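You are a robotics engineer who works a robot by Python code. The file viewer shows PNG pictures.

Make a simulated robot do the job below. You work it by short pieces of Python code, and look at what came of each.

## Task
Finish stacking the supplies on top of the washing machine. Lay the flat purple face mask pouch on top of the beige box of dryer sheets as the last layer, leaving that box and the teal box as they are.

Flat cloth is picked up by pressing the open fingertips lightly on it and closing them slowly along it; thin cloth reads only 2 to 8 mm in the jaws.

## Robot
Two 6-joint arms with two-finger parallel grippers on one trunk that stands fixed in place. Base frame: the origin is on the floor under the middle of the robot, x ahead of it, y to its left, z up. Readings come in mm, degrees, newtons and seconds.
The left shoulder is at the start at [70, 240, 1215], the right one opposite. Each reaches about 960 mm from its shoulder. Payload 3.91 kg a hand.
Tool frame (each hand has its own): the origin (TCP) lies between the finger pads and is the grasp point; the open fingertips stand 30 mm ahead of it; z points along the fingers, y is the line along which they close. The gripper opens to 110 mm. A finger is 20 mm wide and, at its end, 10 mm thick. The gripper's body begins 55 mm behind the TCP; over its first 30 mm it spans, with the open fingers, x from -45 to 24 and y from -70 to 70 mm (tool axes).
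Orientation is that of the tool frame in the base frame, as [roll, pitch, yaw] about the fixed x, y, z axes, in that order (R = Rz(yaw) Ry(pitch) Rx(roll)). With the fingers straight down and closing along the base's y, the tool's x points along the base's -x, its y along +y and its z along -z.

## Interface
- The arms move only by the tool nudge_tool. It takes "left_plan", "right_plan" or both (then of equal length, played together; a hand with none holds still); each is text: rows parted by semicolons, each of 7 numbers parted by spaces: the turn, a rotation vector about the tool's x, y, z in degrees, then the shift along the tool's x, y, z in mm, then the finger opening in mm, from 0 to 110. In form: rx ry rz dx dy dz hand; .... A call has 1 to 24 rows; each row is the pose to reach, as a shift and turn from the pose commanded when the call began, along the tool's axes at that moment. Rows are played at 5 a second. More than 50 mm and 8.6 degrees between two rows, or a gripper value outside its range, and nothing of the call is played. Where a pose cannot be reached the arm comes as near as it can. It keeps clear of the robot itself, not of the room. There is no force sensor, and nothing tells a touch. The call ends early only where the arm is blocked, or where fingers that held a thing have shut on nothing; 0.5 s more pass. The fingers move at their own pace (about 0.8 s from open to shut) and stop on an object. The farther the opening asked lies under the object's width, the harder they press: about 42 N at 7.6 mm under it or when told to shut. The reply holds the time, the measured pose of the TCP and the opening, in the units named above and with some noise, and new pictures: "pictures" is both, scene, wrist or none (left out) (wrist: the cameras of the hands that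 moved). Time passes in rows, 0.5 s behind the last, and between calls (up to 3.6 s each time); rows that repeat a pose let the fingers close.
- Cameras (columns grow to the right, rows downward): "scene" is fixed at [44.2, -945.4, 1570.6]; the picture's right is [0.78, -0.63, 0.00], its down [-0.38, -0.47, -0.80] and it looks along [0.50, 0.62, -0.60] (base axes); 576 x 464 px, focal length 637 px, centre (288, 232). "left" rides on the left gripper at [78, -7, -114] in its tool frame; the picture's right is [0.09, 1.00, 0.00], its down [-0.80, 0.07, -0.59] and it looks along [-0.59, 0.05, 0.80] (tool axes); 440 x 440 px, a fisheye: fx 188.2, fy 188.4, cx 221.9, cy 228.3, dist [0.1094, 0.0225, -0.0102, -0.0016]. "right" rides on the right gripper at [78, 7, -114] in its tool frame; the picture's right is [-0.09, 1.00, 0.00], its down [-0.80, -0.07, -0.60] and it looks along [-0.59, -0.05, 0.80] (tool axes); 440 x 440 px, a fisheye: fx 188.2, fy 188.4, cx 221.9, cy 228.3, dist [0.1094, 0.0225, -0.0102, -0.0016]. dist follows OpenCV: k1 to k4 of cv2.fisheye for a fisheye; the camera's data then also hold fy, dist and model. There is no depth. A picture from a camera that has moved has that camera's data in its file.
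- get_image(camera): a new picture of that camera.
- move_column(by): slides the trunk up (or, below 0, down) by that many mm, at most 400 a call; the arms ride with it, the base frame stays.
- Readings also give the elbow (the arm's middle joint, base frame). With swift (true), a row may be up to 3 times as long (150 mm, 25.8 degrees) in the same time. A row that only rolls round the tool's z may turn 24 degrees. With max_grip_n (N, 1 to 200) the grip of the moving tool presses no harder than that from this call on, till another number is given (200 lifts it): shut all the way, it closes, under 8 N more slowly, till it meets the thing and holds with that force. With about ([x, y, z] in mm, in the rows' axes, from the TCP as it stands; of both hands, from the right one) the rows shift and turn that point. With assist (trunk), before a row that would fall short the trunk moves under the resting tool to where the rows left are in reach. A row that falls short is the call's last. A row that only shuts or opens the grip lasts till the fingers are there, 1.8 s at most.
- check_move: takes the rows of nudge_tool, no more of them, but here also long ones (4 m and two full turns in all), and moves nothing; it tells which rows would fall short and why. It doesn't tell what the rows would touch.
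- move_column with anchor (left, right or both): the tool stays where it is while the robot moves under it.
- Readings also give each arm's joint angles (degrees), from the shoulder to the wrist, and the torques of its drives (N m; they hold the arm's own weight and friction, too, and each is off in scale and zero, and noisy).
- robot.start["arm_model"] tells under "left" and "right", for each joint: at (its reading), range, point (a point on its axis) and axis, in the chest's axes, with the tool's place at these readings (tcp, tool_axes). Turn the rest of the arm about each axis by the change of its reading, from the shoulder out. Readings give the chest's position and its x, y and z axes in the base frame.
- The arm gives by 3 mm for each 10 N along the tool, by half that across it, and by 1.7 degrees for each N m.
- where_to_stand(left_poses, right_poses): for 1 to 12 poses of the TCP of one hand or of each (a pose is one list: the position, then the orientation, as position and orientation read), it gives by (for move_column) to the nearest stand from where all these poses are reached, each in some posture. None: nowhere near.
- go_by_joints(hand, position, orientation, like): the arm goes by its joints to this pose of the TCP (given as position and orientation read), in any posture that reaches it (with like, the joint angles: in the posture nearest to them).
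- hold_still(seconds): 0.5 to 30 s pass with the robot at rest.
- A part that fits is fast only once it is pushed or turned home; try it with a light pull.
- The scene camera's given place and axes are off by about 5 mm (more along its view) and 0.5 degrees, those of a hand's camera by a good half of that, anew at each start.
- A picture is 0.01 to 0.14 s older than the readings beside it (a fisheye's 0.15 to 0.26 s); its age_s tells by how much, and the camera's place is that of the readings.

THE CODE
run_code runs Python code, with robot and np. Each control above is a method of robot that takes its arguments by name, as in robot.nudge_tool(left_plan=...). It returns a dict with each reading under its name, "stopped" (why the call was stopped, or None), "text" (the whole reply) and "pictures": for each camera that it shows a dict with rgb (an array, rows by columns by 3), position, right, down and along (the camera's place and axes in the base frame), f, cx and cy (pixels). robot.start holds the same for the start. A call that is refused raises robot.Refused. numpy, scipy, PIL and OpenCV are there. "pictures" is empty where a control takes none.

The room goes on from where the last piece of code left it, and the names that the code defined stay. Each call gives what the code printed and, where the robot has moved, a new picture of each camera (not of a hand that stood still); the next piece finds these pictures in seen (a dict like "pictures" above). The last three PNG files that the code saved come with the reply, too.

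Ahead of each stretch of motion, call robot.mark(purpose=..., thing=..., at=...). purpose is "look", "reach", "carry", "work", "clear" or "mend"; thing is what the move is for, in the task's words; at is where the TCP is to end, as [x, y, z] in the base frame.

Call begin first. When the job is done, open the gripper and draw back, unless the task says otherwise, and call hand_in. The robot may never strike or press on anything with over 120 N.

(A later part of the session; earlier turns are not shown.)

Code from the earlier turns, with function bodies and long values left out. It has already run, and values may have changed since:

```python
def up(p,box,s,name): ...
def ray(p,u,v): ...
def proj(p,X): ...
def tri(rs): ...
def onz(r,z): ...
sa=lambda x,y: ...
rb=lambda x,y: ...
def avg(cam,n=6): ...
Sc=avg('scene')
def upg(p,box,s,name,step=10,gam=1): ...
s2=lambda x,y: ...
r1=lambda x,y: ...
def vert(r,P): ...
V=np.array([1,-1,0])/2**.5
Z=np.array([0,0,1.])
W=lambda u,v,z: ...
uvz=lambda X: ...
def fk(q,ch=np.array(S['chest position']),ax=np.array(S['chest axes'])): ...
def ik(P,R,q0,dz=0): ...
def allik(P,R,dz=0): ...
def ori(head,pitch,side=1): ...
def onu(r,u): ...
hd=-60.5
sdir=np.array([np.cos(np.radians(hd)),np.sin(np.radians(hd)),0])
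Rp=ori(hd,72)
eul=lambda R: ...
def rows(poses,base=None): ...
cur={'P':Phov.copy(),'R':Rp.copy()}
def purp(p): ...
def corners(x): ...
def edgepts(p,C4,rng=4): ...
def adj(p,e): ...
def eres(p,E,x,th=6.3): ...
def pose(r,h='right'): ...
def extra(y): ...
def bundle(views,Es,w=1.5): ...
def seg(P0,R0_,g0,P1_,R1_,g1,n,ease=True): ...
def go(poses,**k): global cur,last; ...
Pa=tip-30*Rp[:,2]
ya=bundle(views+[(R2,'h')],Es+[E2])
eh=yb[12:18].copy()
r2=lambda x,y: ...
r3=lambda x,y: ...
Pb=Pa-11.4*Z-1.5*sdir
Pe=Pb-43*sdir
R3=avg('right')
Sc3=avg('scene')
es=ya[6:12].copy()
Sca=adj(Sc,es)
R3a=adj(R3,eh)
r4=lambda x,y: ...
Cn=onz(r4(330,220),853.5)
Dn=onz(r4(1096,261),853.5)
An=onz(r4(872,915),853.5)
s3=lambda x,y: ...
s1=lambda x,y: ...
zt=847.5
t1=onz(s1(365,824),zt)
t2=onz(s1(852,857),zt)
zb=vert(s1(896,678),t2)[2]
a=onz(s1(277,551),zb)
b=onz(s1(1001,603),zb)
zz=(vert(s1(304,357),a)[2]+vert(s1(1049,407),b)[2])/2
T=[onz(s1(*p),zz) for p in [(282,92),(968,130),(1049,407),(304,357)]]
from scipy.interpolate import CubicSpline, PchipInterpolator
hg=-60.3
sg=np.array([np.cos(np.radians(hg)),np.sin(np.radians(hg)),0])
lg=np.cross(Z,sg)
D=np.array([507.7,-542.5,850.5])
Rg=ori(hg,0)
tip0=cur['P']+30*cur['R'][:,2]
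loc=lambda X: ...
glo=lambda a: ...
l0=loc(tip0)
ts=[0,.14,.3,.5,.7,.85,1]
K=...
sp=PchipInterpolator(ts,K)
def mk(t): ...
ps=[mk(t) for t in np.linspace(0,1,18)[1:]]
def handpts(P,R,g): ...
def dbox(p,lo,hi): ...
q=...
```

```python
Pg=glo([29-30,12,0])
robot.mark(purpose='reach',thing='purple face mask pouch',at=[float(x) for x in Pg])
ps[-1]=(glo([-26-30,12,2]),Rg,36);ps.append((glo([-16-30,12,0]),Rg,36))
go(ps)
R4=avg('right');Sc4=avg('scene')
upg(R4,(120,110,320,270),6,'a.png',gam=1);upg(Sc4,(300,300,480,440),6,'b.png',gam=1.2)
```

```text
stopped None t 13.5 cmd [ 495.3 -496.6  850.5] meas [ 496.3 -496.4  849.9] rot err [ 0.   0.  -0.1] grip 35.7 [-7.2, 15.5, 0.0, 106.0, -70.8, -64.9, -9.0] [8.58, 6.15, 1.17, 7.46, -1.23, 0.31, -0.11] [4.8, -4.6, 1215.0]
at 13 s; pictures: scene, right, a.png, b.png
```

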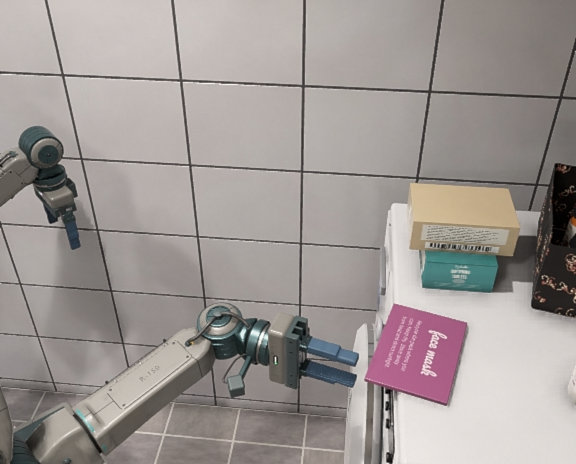

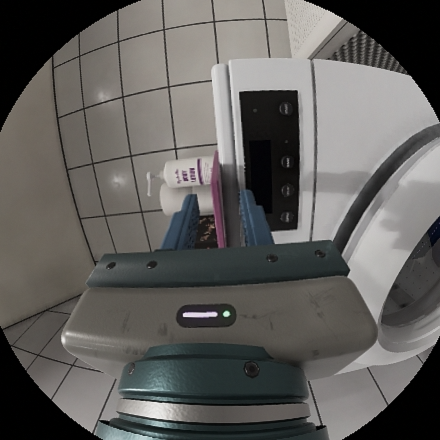

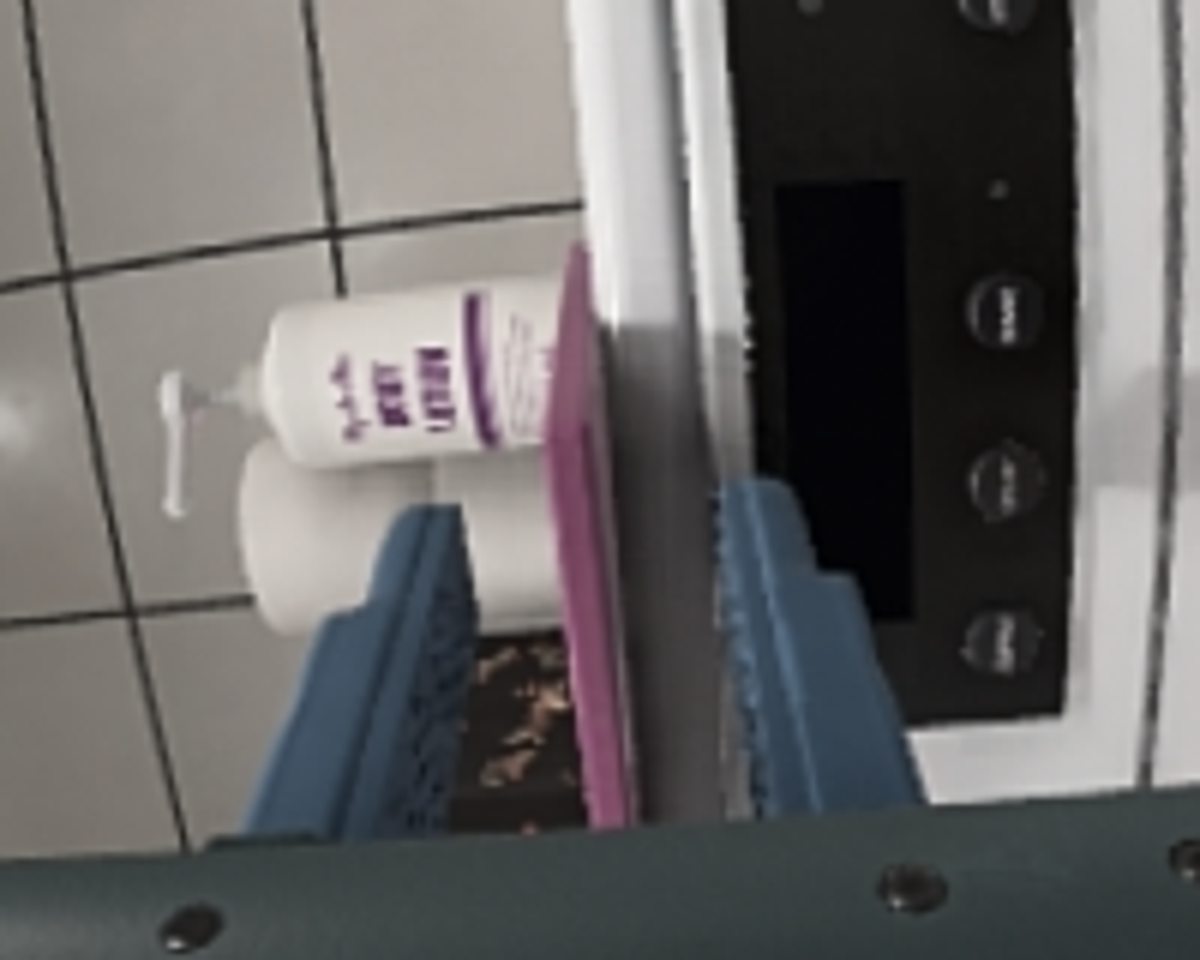

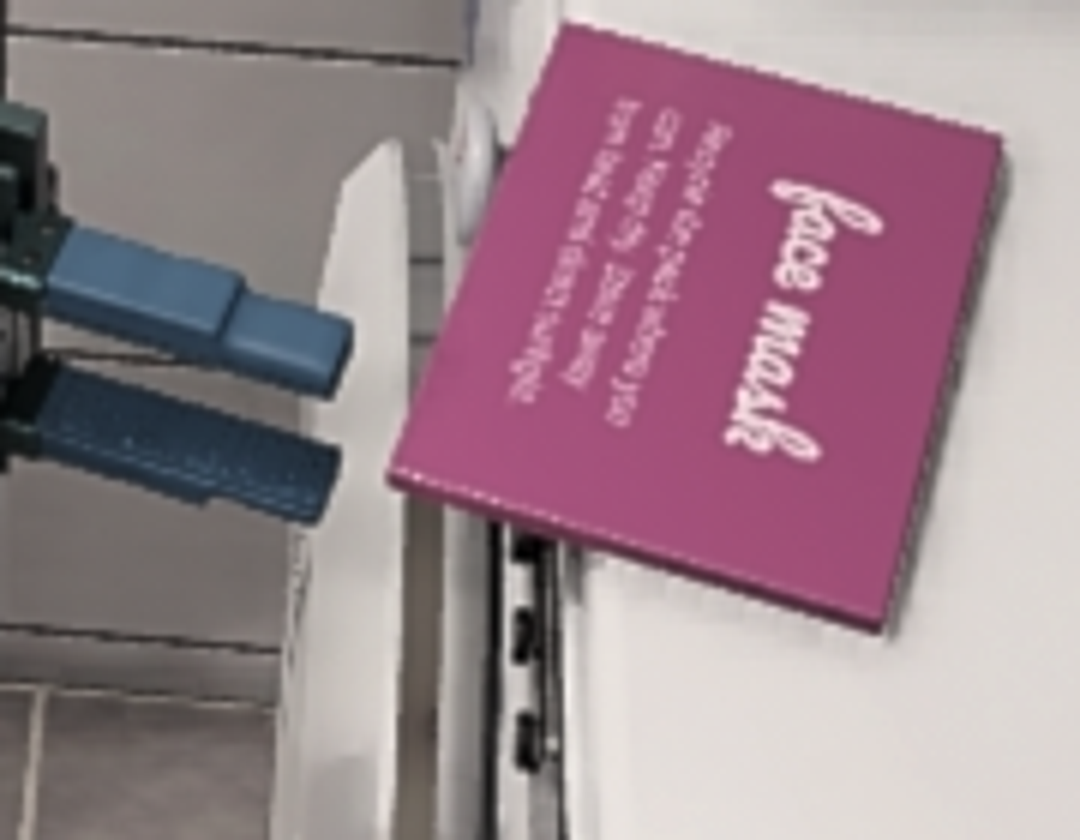

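```python
P4,Rm4=pose(last);R4a=adj(R4,eh);print((Rm4.T@(R4['position']-P4)).round(2).tolist())
r5=lambda x,y:ray(R4a,120+x/6-.5,110+y/6-.5)
s4=lambda x,y:ray(Sca,300+x/6-.5,300+y/6-.5)
for nm,a,b in [('Dtop',(546,428),(387,468)),('Dbot',(586,424),(387,486)),('upper',(461,503),(332,400)),('lower',(721,480),(322,513)),('Ctop',(573,243),(885,618))]:
    X,e=tri([r5(*a),s4(*b)]);print(nm,loc(X),e,'tool',Rm4.T@(X-P4))
Q=[onz(s4(*p),855) for p in [(563,20),(1003,136),(885,618),(387,468)]];print([loc(q) for q in Q])
```

```text
[79.72, 4.74, -113.52]
Dtop [-1.9 -2.4  6.8] [0.5, 0.5] tool [15.3 -7.4 43.8]
Dbot [-1.4 -2.4  0.7] [0.7, 0.7] tool [15.3 -1.3 44.3]
upper [-17.5   1.9  18.9] [0.2, 0.2] tool [ 11.  -19.5  28.2]
lower [-17.4   0.4 -18.3] [1.4, 1.4] tool [12.5 17.7 28.3]
Ctop [117.1  -2.3   6.3] [0.9, 0.9] tool [ 15.2  -6.9 162.8]
[array([ -0.6, 166.8,   4.5]), array([118.1, 165.6,   4.5]), array([117.3,  -1.9,   4.5]), array([-2. , -1.1,  4.5])]
at 13 s; pictures: none, as the robot has not moved
```

```python
Pg=glo([-1.5,10,3.5])
robot.mark(purpose='reach',thing='purple face mask pouch',at=[float(x) for x in Pg])
ps=seg(cur['P'],Rg,36,Pg,Rg,26,6)+[(Pg,Rg,0)]
go(ps,max_grip_n=25)
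R5=avg('right');Sc5=avg('scene')
upg(R5,(120,110,320,270),6,'a.png',gam=1);upg(Sc5,(300,290,480,430),6,'b.png',gam=1.2)
```

```text
stopped None t 16.5 cmd [ 515.6 -536.2  854. ] meas [ 515.  -535.6  852.3] rot err [ 0.  0. -0.] grip 7.1 [-4.6, 21.1, 0.0, 102.2, -65.9, -64.9, -7.3] [9.01, 9.2, 1.18, 6.9, -0.82, 0.12, -0.14] [4.8, -4.6, 1215.1]
at 17 s; pictures: scene, right, a.png, b.png
```

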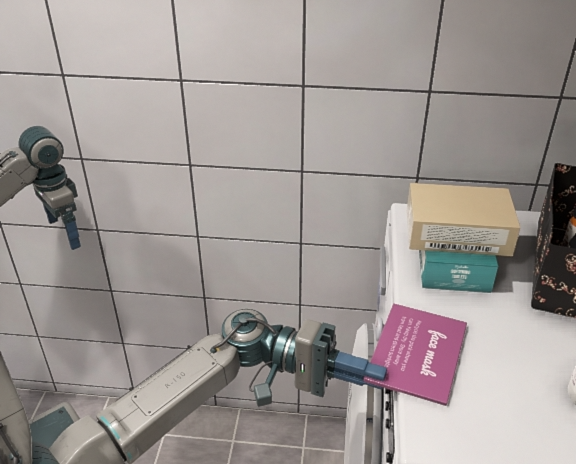

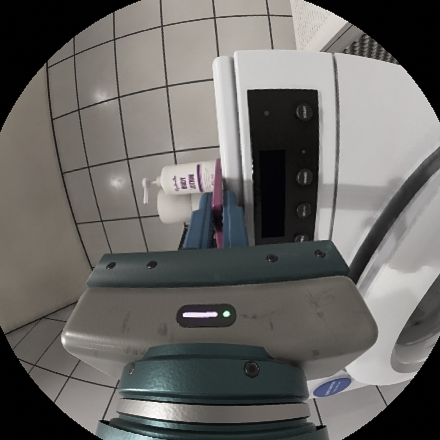

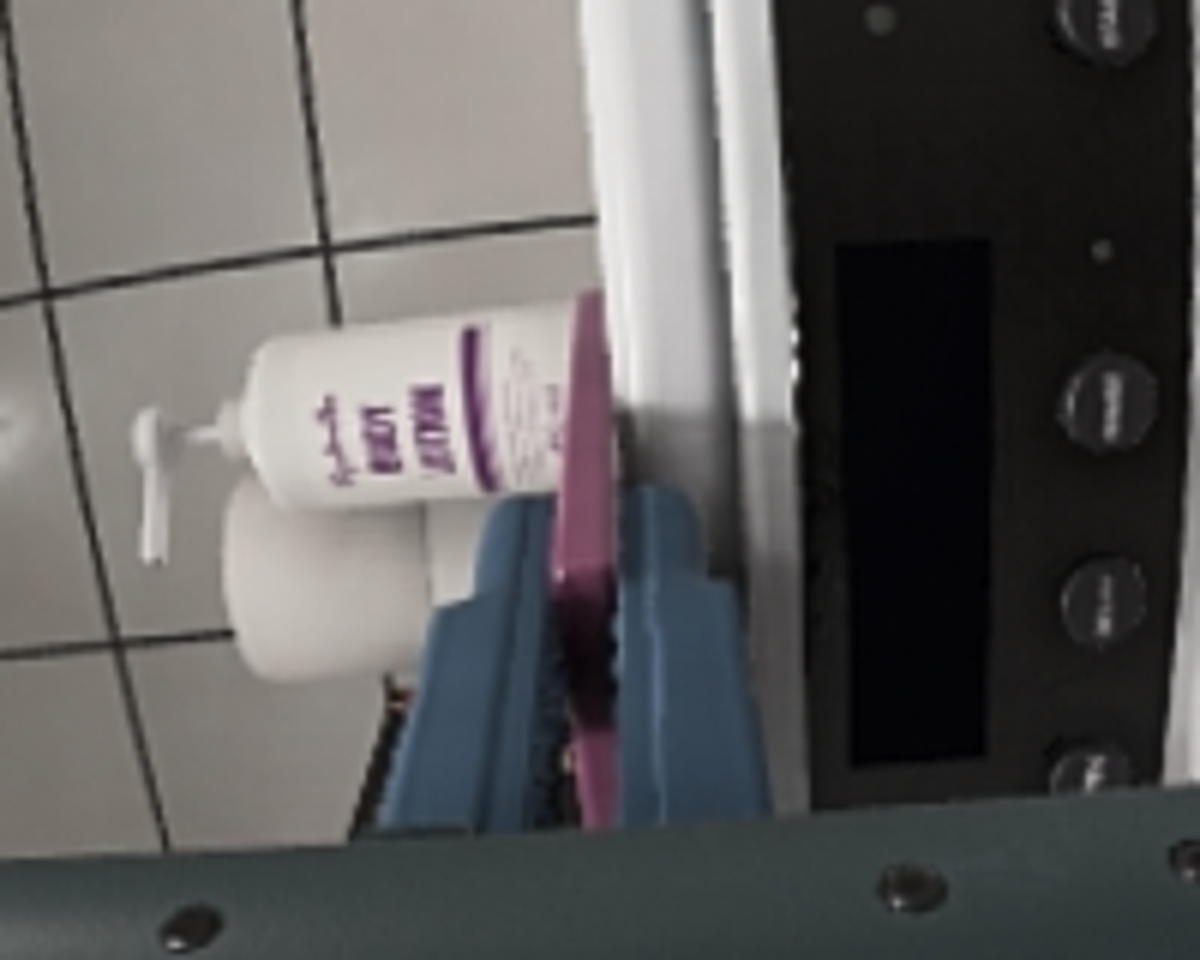

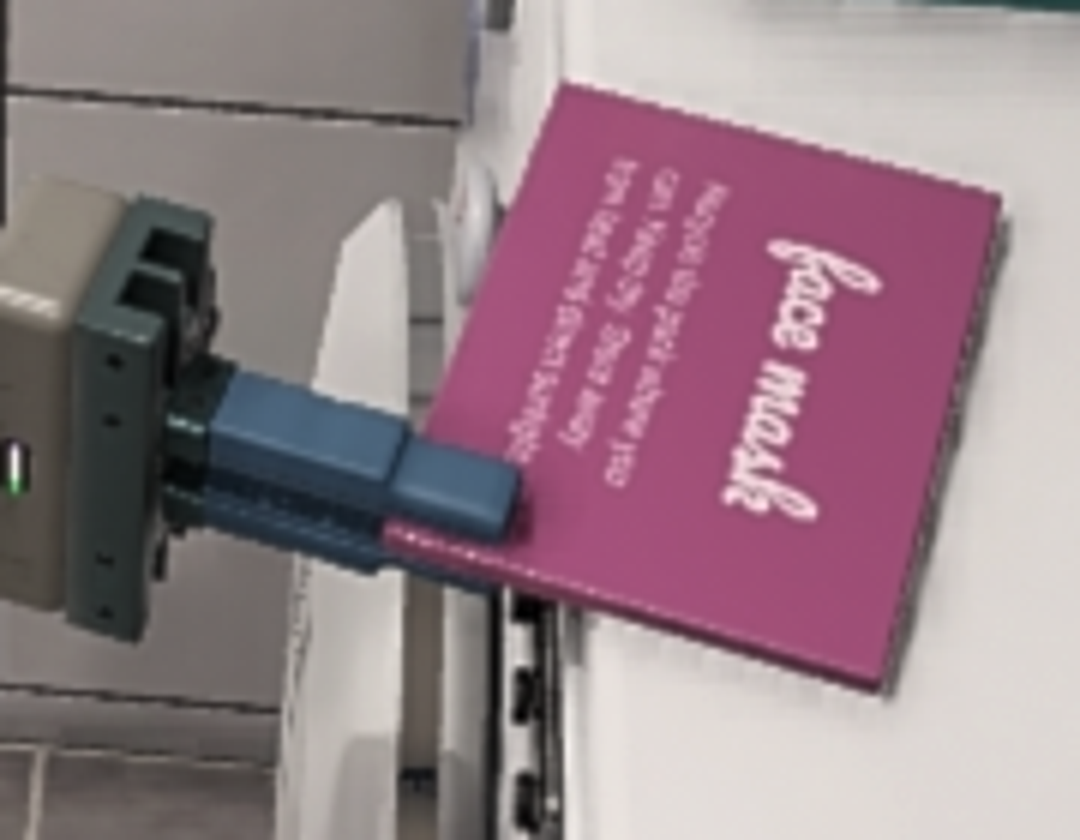

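```python
a0=uvz(cur['P'])
K=np.array([[*a0,hg],[a0[0],a0[1]+1,878,hg],[-6,764,955,-56],[35,795,1002,-51],[120,822,1008,-47],[183,832,1001,-45.3],[197,833,994,-45]])
sp=PchipInterpolator([0,.14,.34,.52,.72,.89,1],K)
ps=[(W(*sp(t)[:3]),ori(sp(t)[3],0),0) for t in np.linspace(0,1,20)[1:]]
print(robot.check_move(right_plan=rows(ps))['text'])
robot.mark(purpose='carry',thing='purple face mask pouch',at=[float(x) for x in W(200.5,833.5,968)])
go(ps)
R6=avg('right');Sc6=avg('scene')
upg(R6,(140,110,340,270),6,'a.png',gam=1);upg(Sc6,(360,140,540,310),6,'b.png',gam=1.2)
```

```text
every row is in reach
stopped None t 20.8 cmd [ 728.3 -449.7  994. ] meas [ 727.8 -450.4  993.3] rot err [-0.3 -0.   0.3] grip 6.9 [24.8, 9.7, 0.0, 91.2, -56.7, -50.7, -34.3] [21.13, 3.73, 1.06, 7.57, -1.02, 0.78, -0.01] [5.3, -4.8, 1215.1]
at 21 s; pictures: scene, right, a.png, b.png
```

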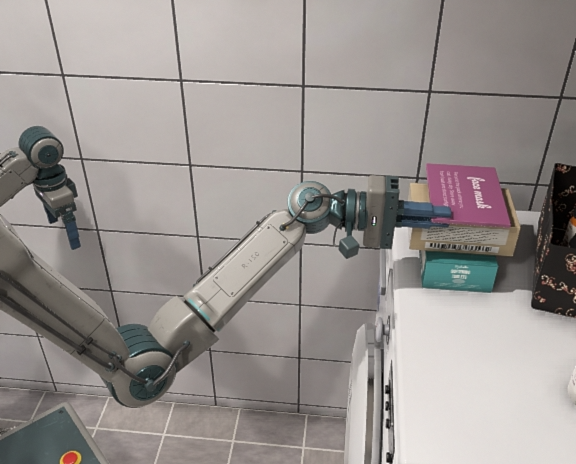

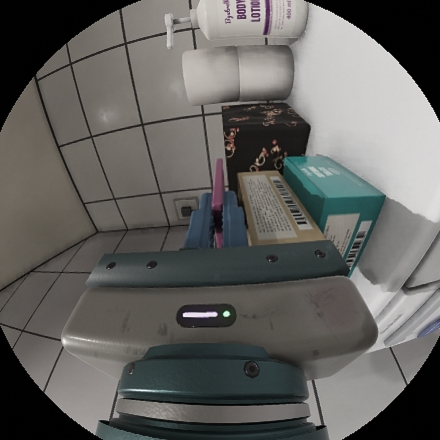

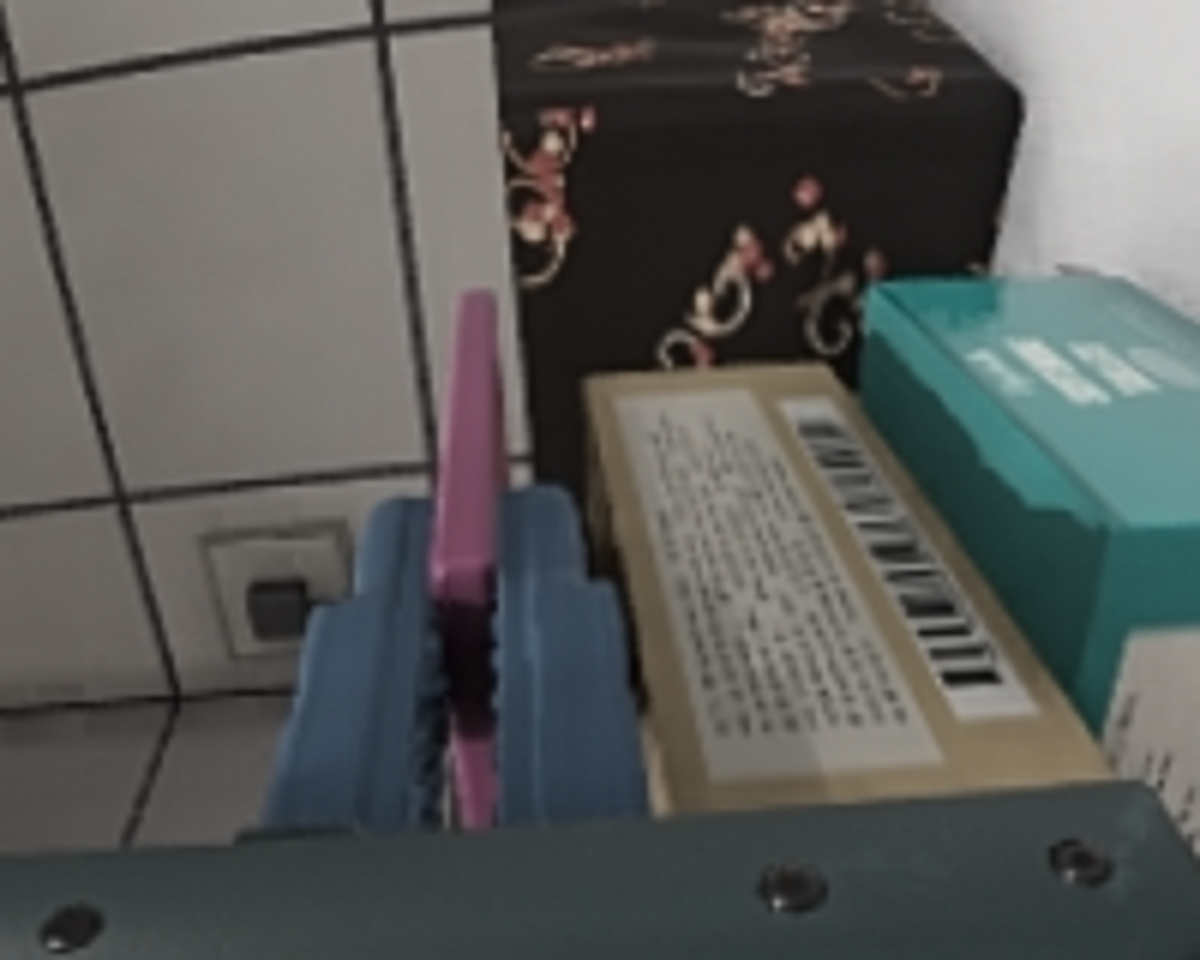

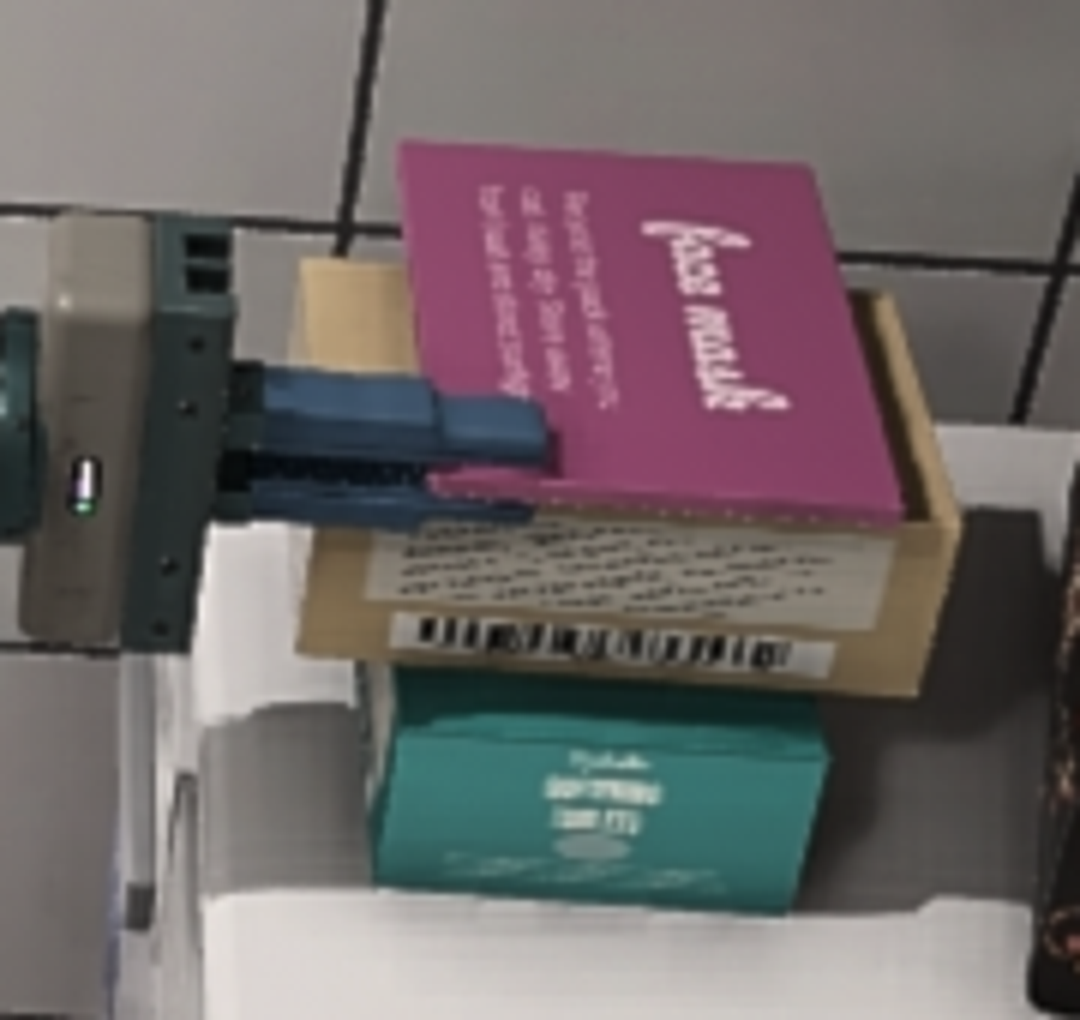

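```python
P6,Rm6=pose(last);R6a=adj(R6,eh);print((Rm6.T@(R6['position']-P6)).round(2).tolist(),uvz(P6))
r6=lambda x,y:ray(R6a,140+x/6-.5,110+y/6-.5)
s6=lambda x,y:ray(Sca,360+x/6-.5,140+y/6-.5)
res={}
for nm,a,b in [('box top back',(586,377),(961,525)),('box bot back',(827,363),(918,696)),('teal top back',(870,283),(831,762)),('teal bot back',(1120,277),(790,914)),('pouch C top',(461,291),(903,514)),('pouch D top',(431,572),(429,484)),('upper tip',(430,497),(545,470))]:
    X,e=tri([r6(*a),s6(*b)]);res[nm]=X;print(nm,uvz(X),e,'tool',Rm6.T@(X-P6))
ub=uvz(res['box top back'])[0]
print('top edge',uvz(onu(r6(676,810),ub)),'bottom edge',uvz(onu(r6(1112,778),ub)))
zp=res['pouch D top'][2]
Q=[onz(s6(*p),zp) for p in [(400,141),(811,165),(903,514),(429,484)]];print([uvz(q) for q in Q],uvz(np.mean(Q,0)))
zz=res['box top back'][2]
T=[onz(s1(*p),zz) for p in [(282,92),(968,130),(1049,407),(304,357)]];print([uvz(t) for t in T],uvz(np.mean(T,0)))
```

```text
[77.61, 7.19, -113.88] [196.2 833.1 993.3]
box top back [214.  977.3 968.1] [1.0, 1.0] tool [-17.7  24.5 144.3]
box bot back [214.6 978.4 909.3] [1.2, 1.2] tool [-18.1  83.4 145.7]
teal top back [186.8 951.3 907.6] [2.1, 2.1] tool [  9.8  85.  118.6]
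teal bot back [187.1 951.1 850.9] [1.4, 1.4] tool [  9.8 141.8 118.7]
pouch C top [183.  951.8 993.6] [1.8, 1.8] tool [ 13.1  -1.  118.7]
pouch D top [181.8 831.3 994.6] [1.6, 1.6] tool [14.4 -1.3 -1.8]
upper tip [187.  861.2 997. ] [1.1, 1.1] tool [ 9.1 -3.9 28.1]
top edge [214.  822.3 968.7] bottom edge [214.  821.4 911.9]
[array([352.8, 835.3, 994.6]), array([351.3, 953.4, 994.6]), array([178.6, 951.2, 994.6]), array([179.3, 831.7, 994.6])] [265.5 892.9 994.6]
[array([326.9, 808.4, 968.1]), array([326.8, 977.1, 968.1]), array([210.6, 976.3, 968.1]), array([212.6, 808.5, 968.1])] [269.2 892.6 968.1]
at 21 s; pictures: none, as the robot has not moved
```

```python
def onv(r,v):
    o,d=r; return o+d*(v-o@V)/(d@V)
print('C',[uvz(onv(r6(*p),952)) for p in [(461,291),(494,289)]])
print('D',[uvz(onv(r6(*p),833)) for p in [(431,572),(496,565)]])
print('front edge far',[uvz(onv(r6(*p),833)) for p in [(460,825),(498,825)]])
print('box',uvz(onv(r6(586,377),978)),uvz(onv(r6(827,363),978)),uvz(onv(r6(1120,277),951)))
```

```text
C [array([184.3, 952. , 995.1]), array([184.5, 952. , 988.2])]
D [array([184. , 833. , 995.9]), array([183.8, 833. , 988.3])]
front edge far [array([223.5, 833. , 996.8]), array([224. , 833. , 991.7])]
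box [214.9 978.  968.8] [215.2 978.  910.3] [187.8 951.  852.2]
at 21 s; pictures: none, as the robot has not moved
```

```python
Pl=W(198,833,974.5);Rl=ori(-45,0)
robot.mark(purpose='carry',thing='purple face mask pouch',at=[float(x) for x in Pl])
go(seg(cur['P'],Rl,0,Pl,Rl,0,4))
R7=avg('right');Sc7=avg('scene')
upg(R7,(140,110,340,270),6,'a.png',gam=1);upg(Sc7,(360,140,540,310),6,'b.png',gam=1.2)
```

```text
stopped None t 22.0 cmd [ 729.  -449.   974.5] meas [ 728.4 -449.1  974.1] rot err [-0.3 -0.   0.3] grip 6.9 [23.9, 9.4, 0.0, 89.5, -59.0, -49.4, -31.3] [19.93, 4.73, 1.16, 7.59, -1.01, 0.7, 0.0] [4.6, -4.7, 1216.6]
at 22 s; pictures: scene, right, a.png, b.png
```

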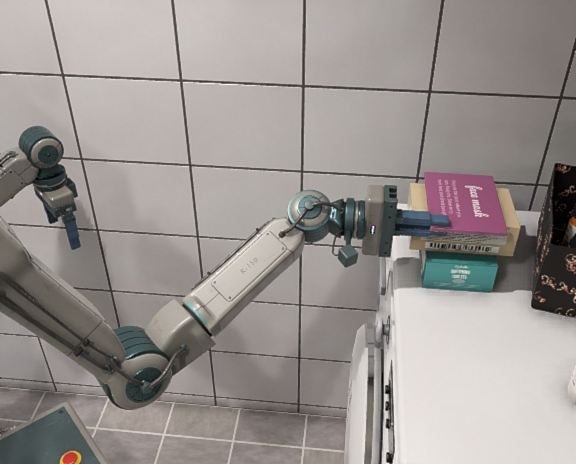

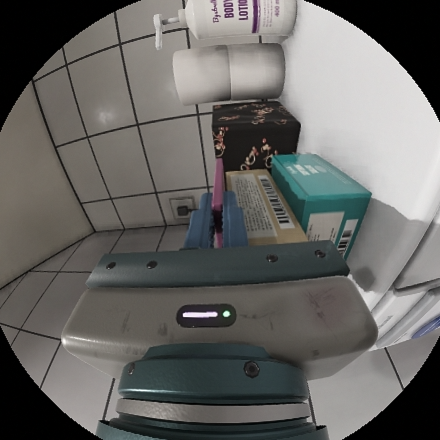

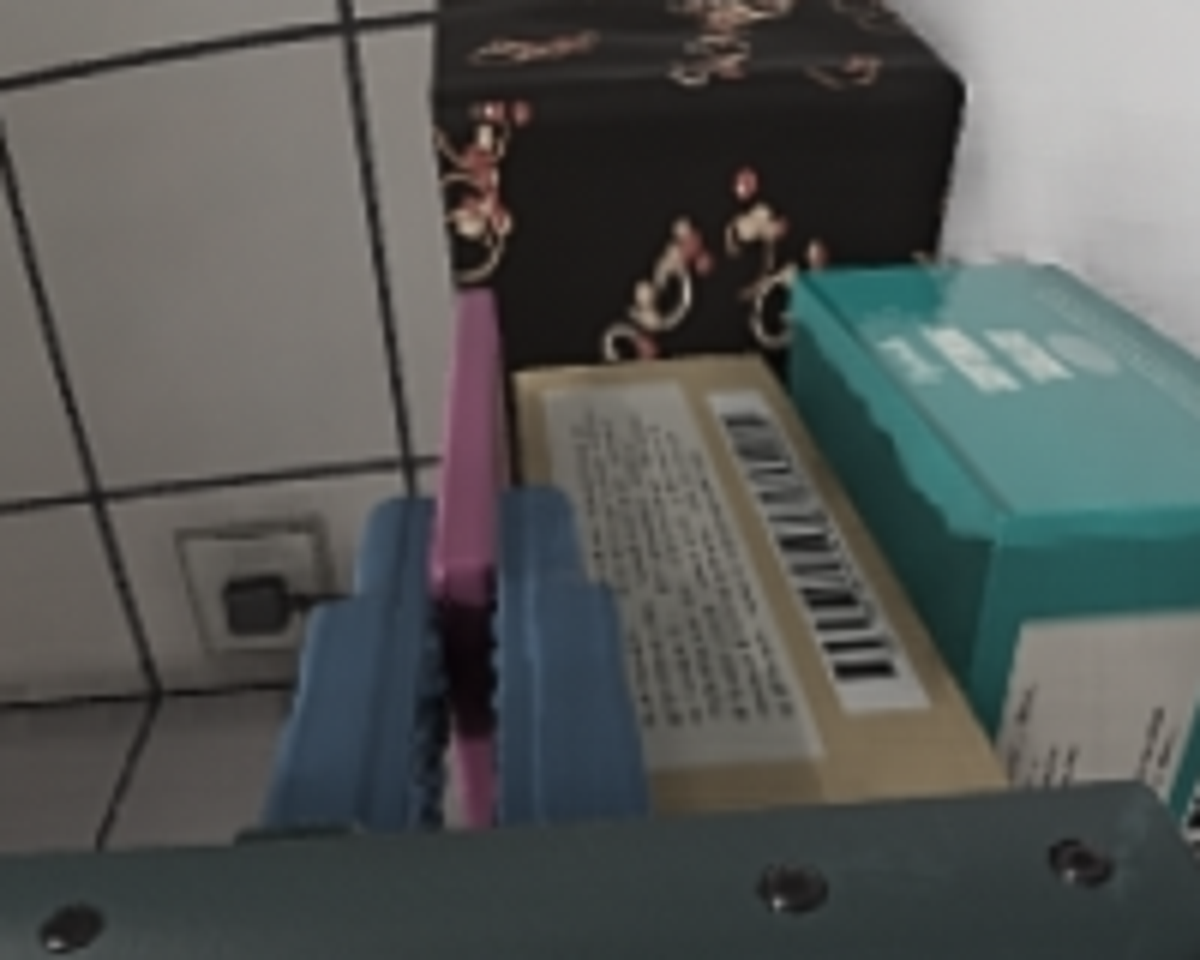

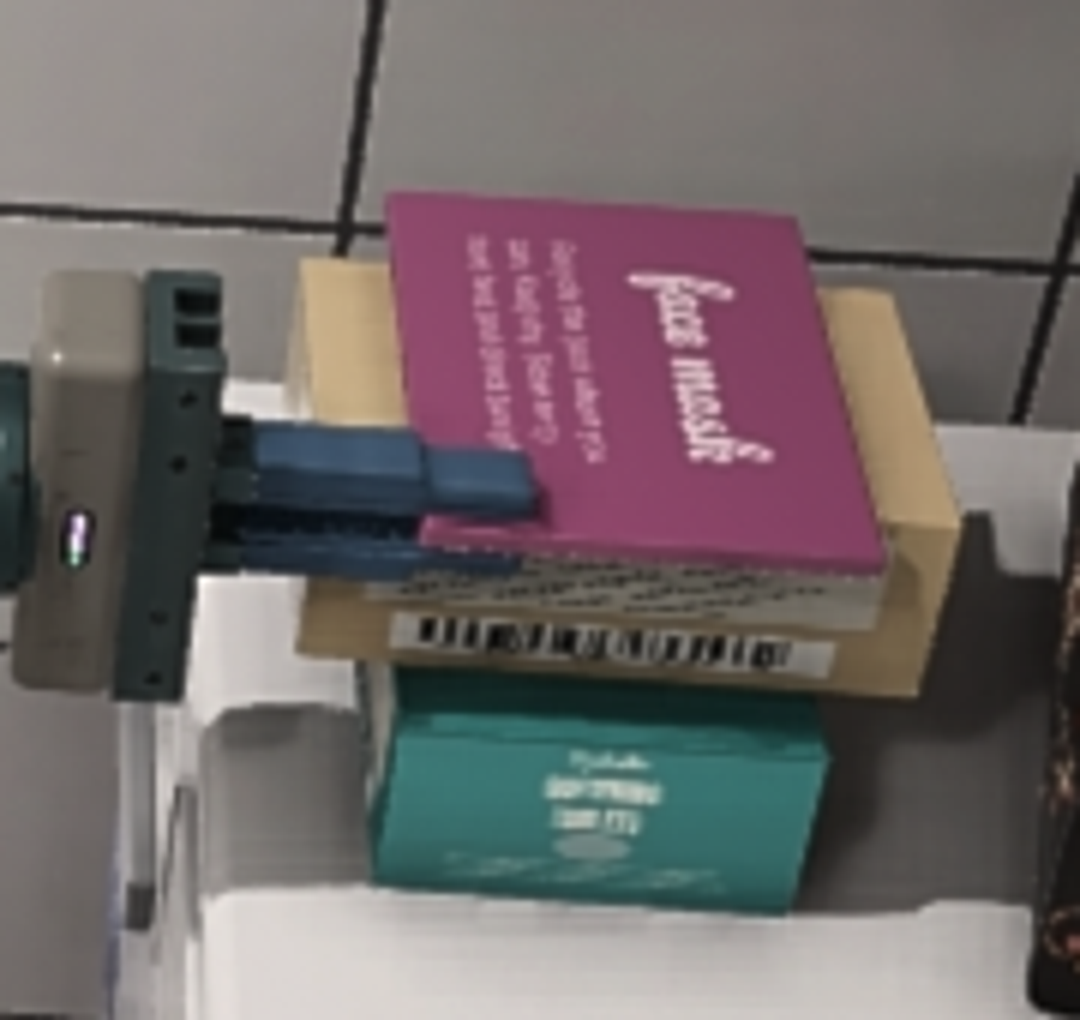

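```python
Po=W(198,833,973);Pr=W(168,715,975)
robot.mark(purpose='clear',thing='purple face mask pouch',at=[float(x) for x in Pr])
Pm=W(190,785,973)
ps=[(Po,Rl,0),(Po,Rl,34)]+[(W(197,827,973),Rl,34),(W(194.5,812,973),Rl,34),(W(190,791,973),Rl,34),(W(183,766,973),Rl,45),(W(176,742,974),Rl,60),(W(171,724,975),Rl,70),(Pr,Rl,70)]
print(robot.check_move(right_plan=rows(ps))['text'])
go(ps)
R8=avg('right');Sc8=avg('scene')
upg(R8,(140,110,340,270),6,'a.png',gam=1);upg(Sc8,(360,140,540,310),6,'b.png',gam=1.2)
d=np.abs(Sc8['rgb'].astype(float)-Sc['rgb']).clip(0,85)*3
upg({'rgb':d.astype(np.uint8)},(340,140,576,464),3,'c.png')
```

```text
every row is in reach
stopped None t 24.6 cmd [ 624.4 -386.8  975. ] meas [ 623.5 -386.4  974.8] rot err [-0.2 -0.2 -0.2] grip 70.1 [10.1, 1.7, 0.0, 109.6, -62.2, -52.4, -38.8] [14.55, 0.64, 1.16, 7.57, -0.95, 0.75, -0.1] [4.7, -4.6, 1216.6]
at 25 s; pictures: scene, right, a.png, b.png, c.png
```

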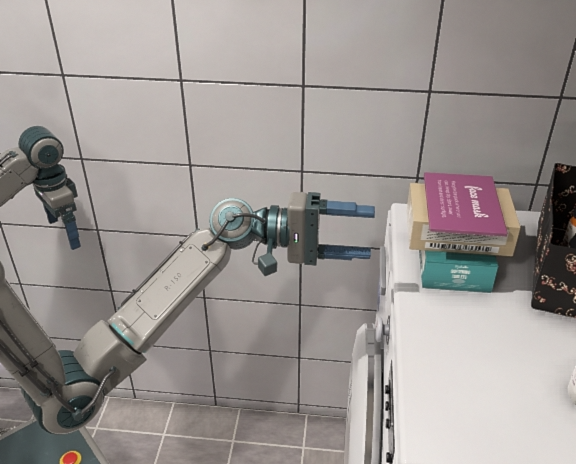

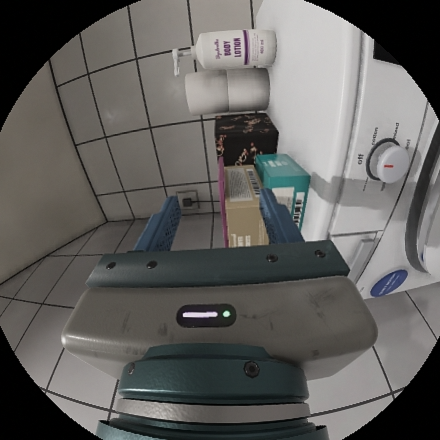

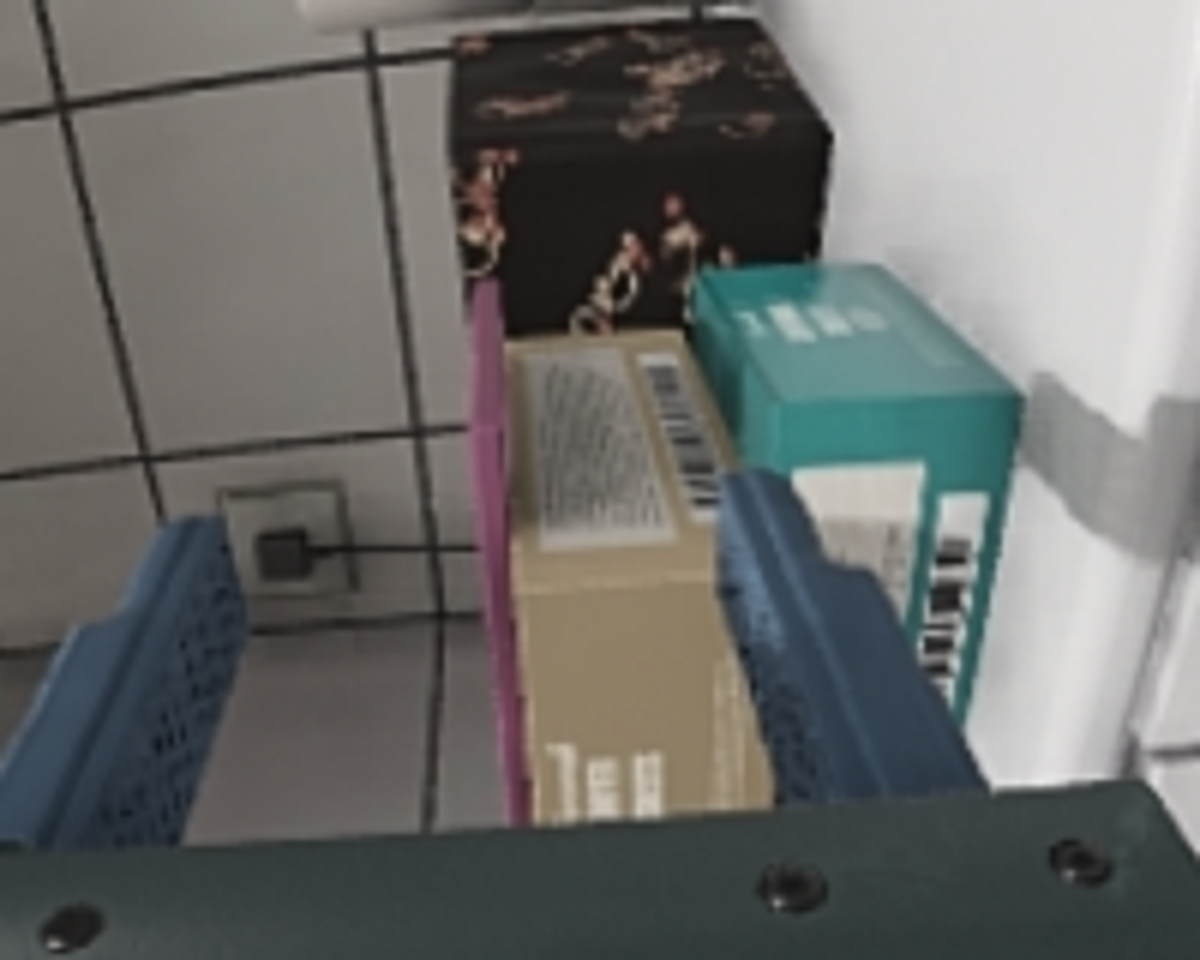

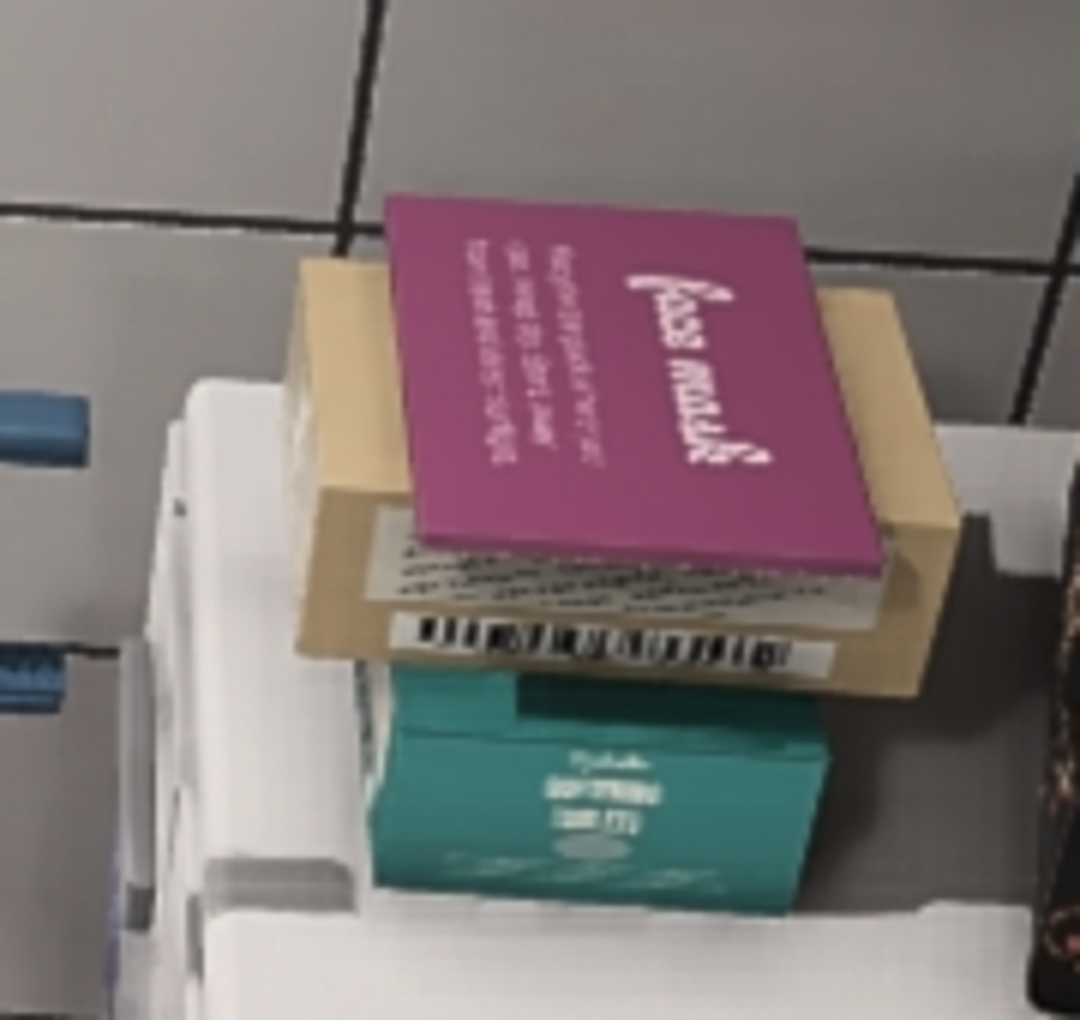

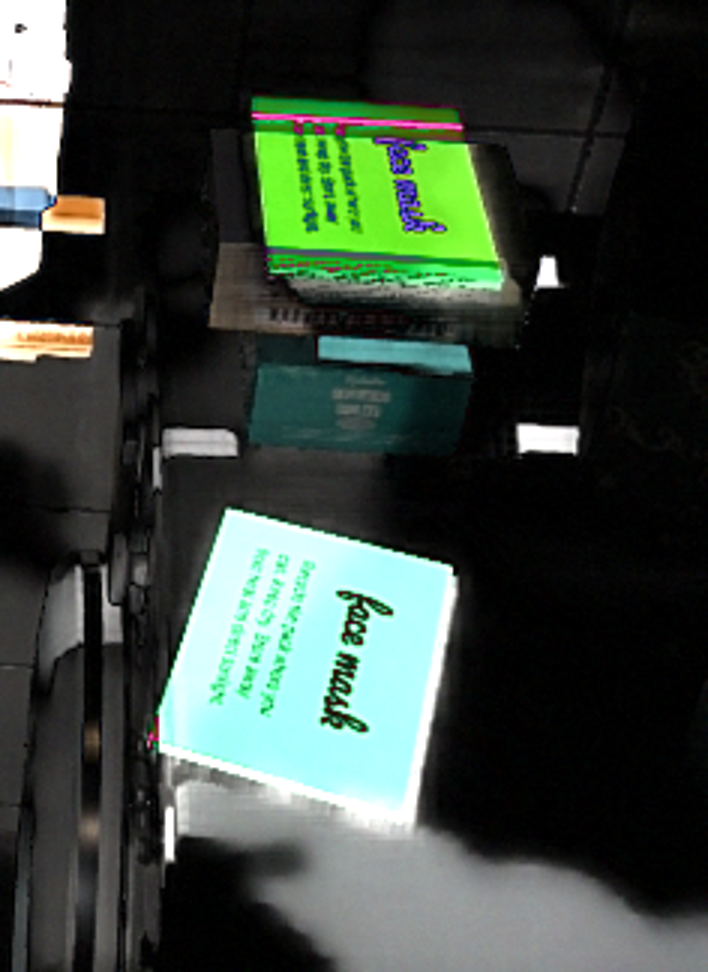

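Request:
hand_in()

```text
Handed in.
```

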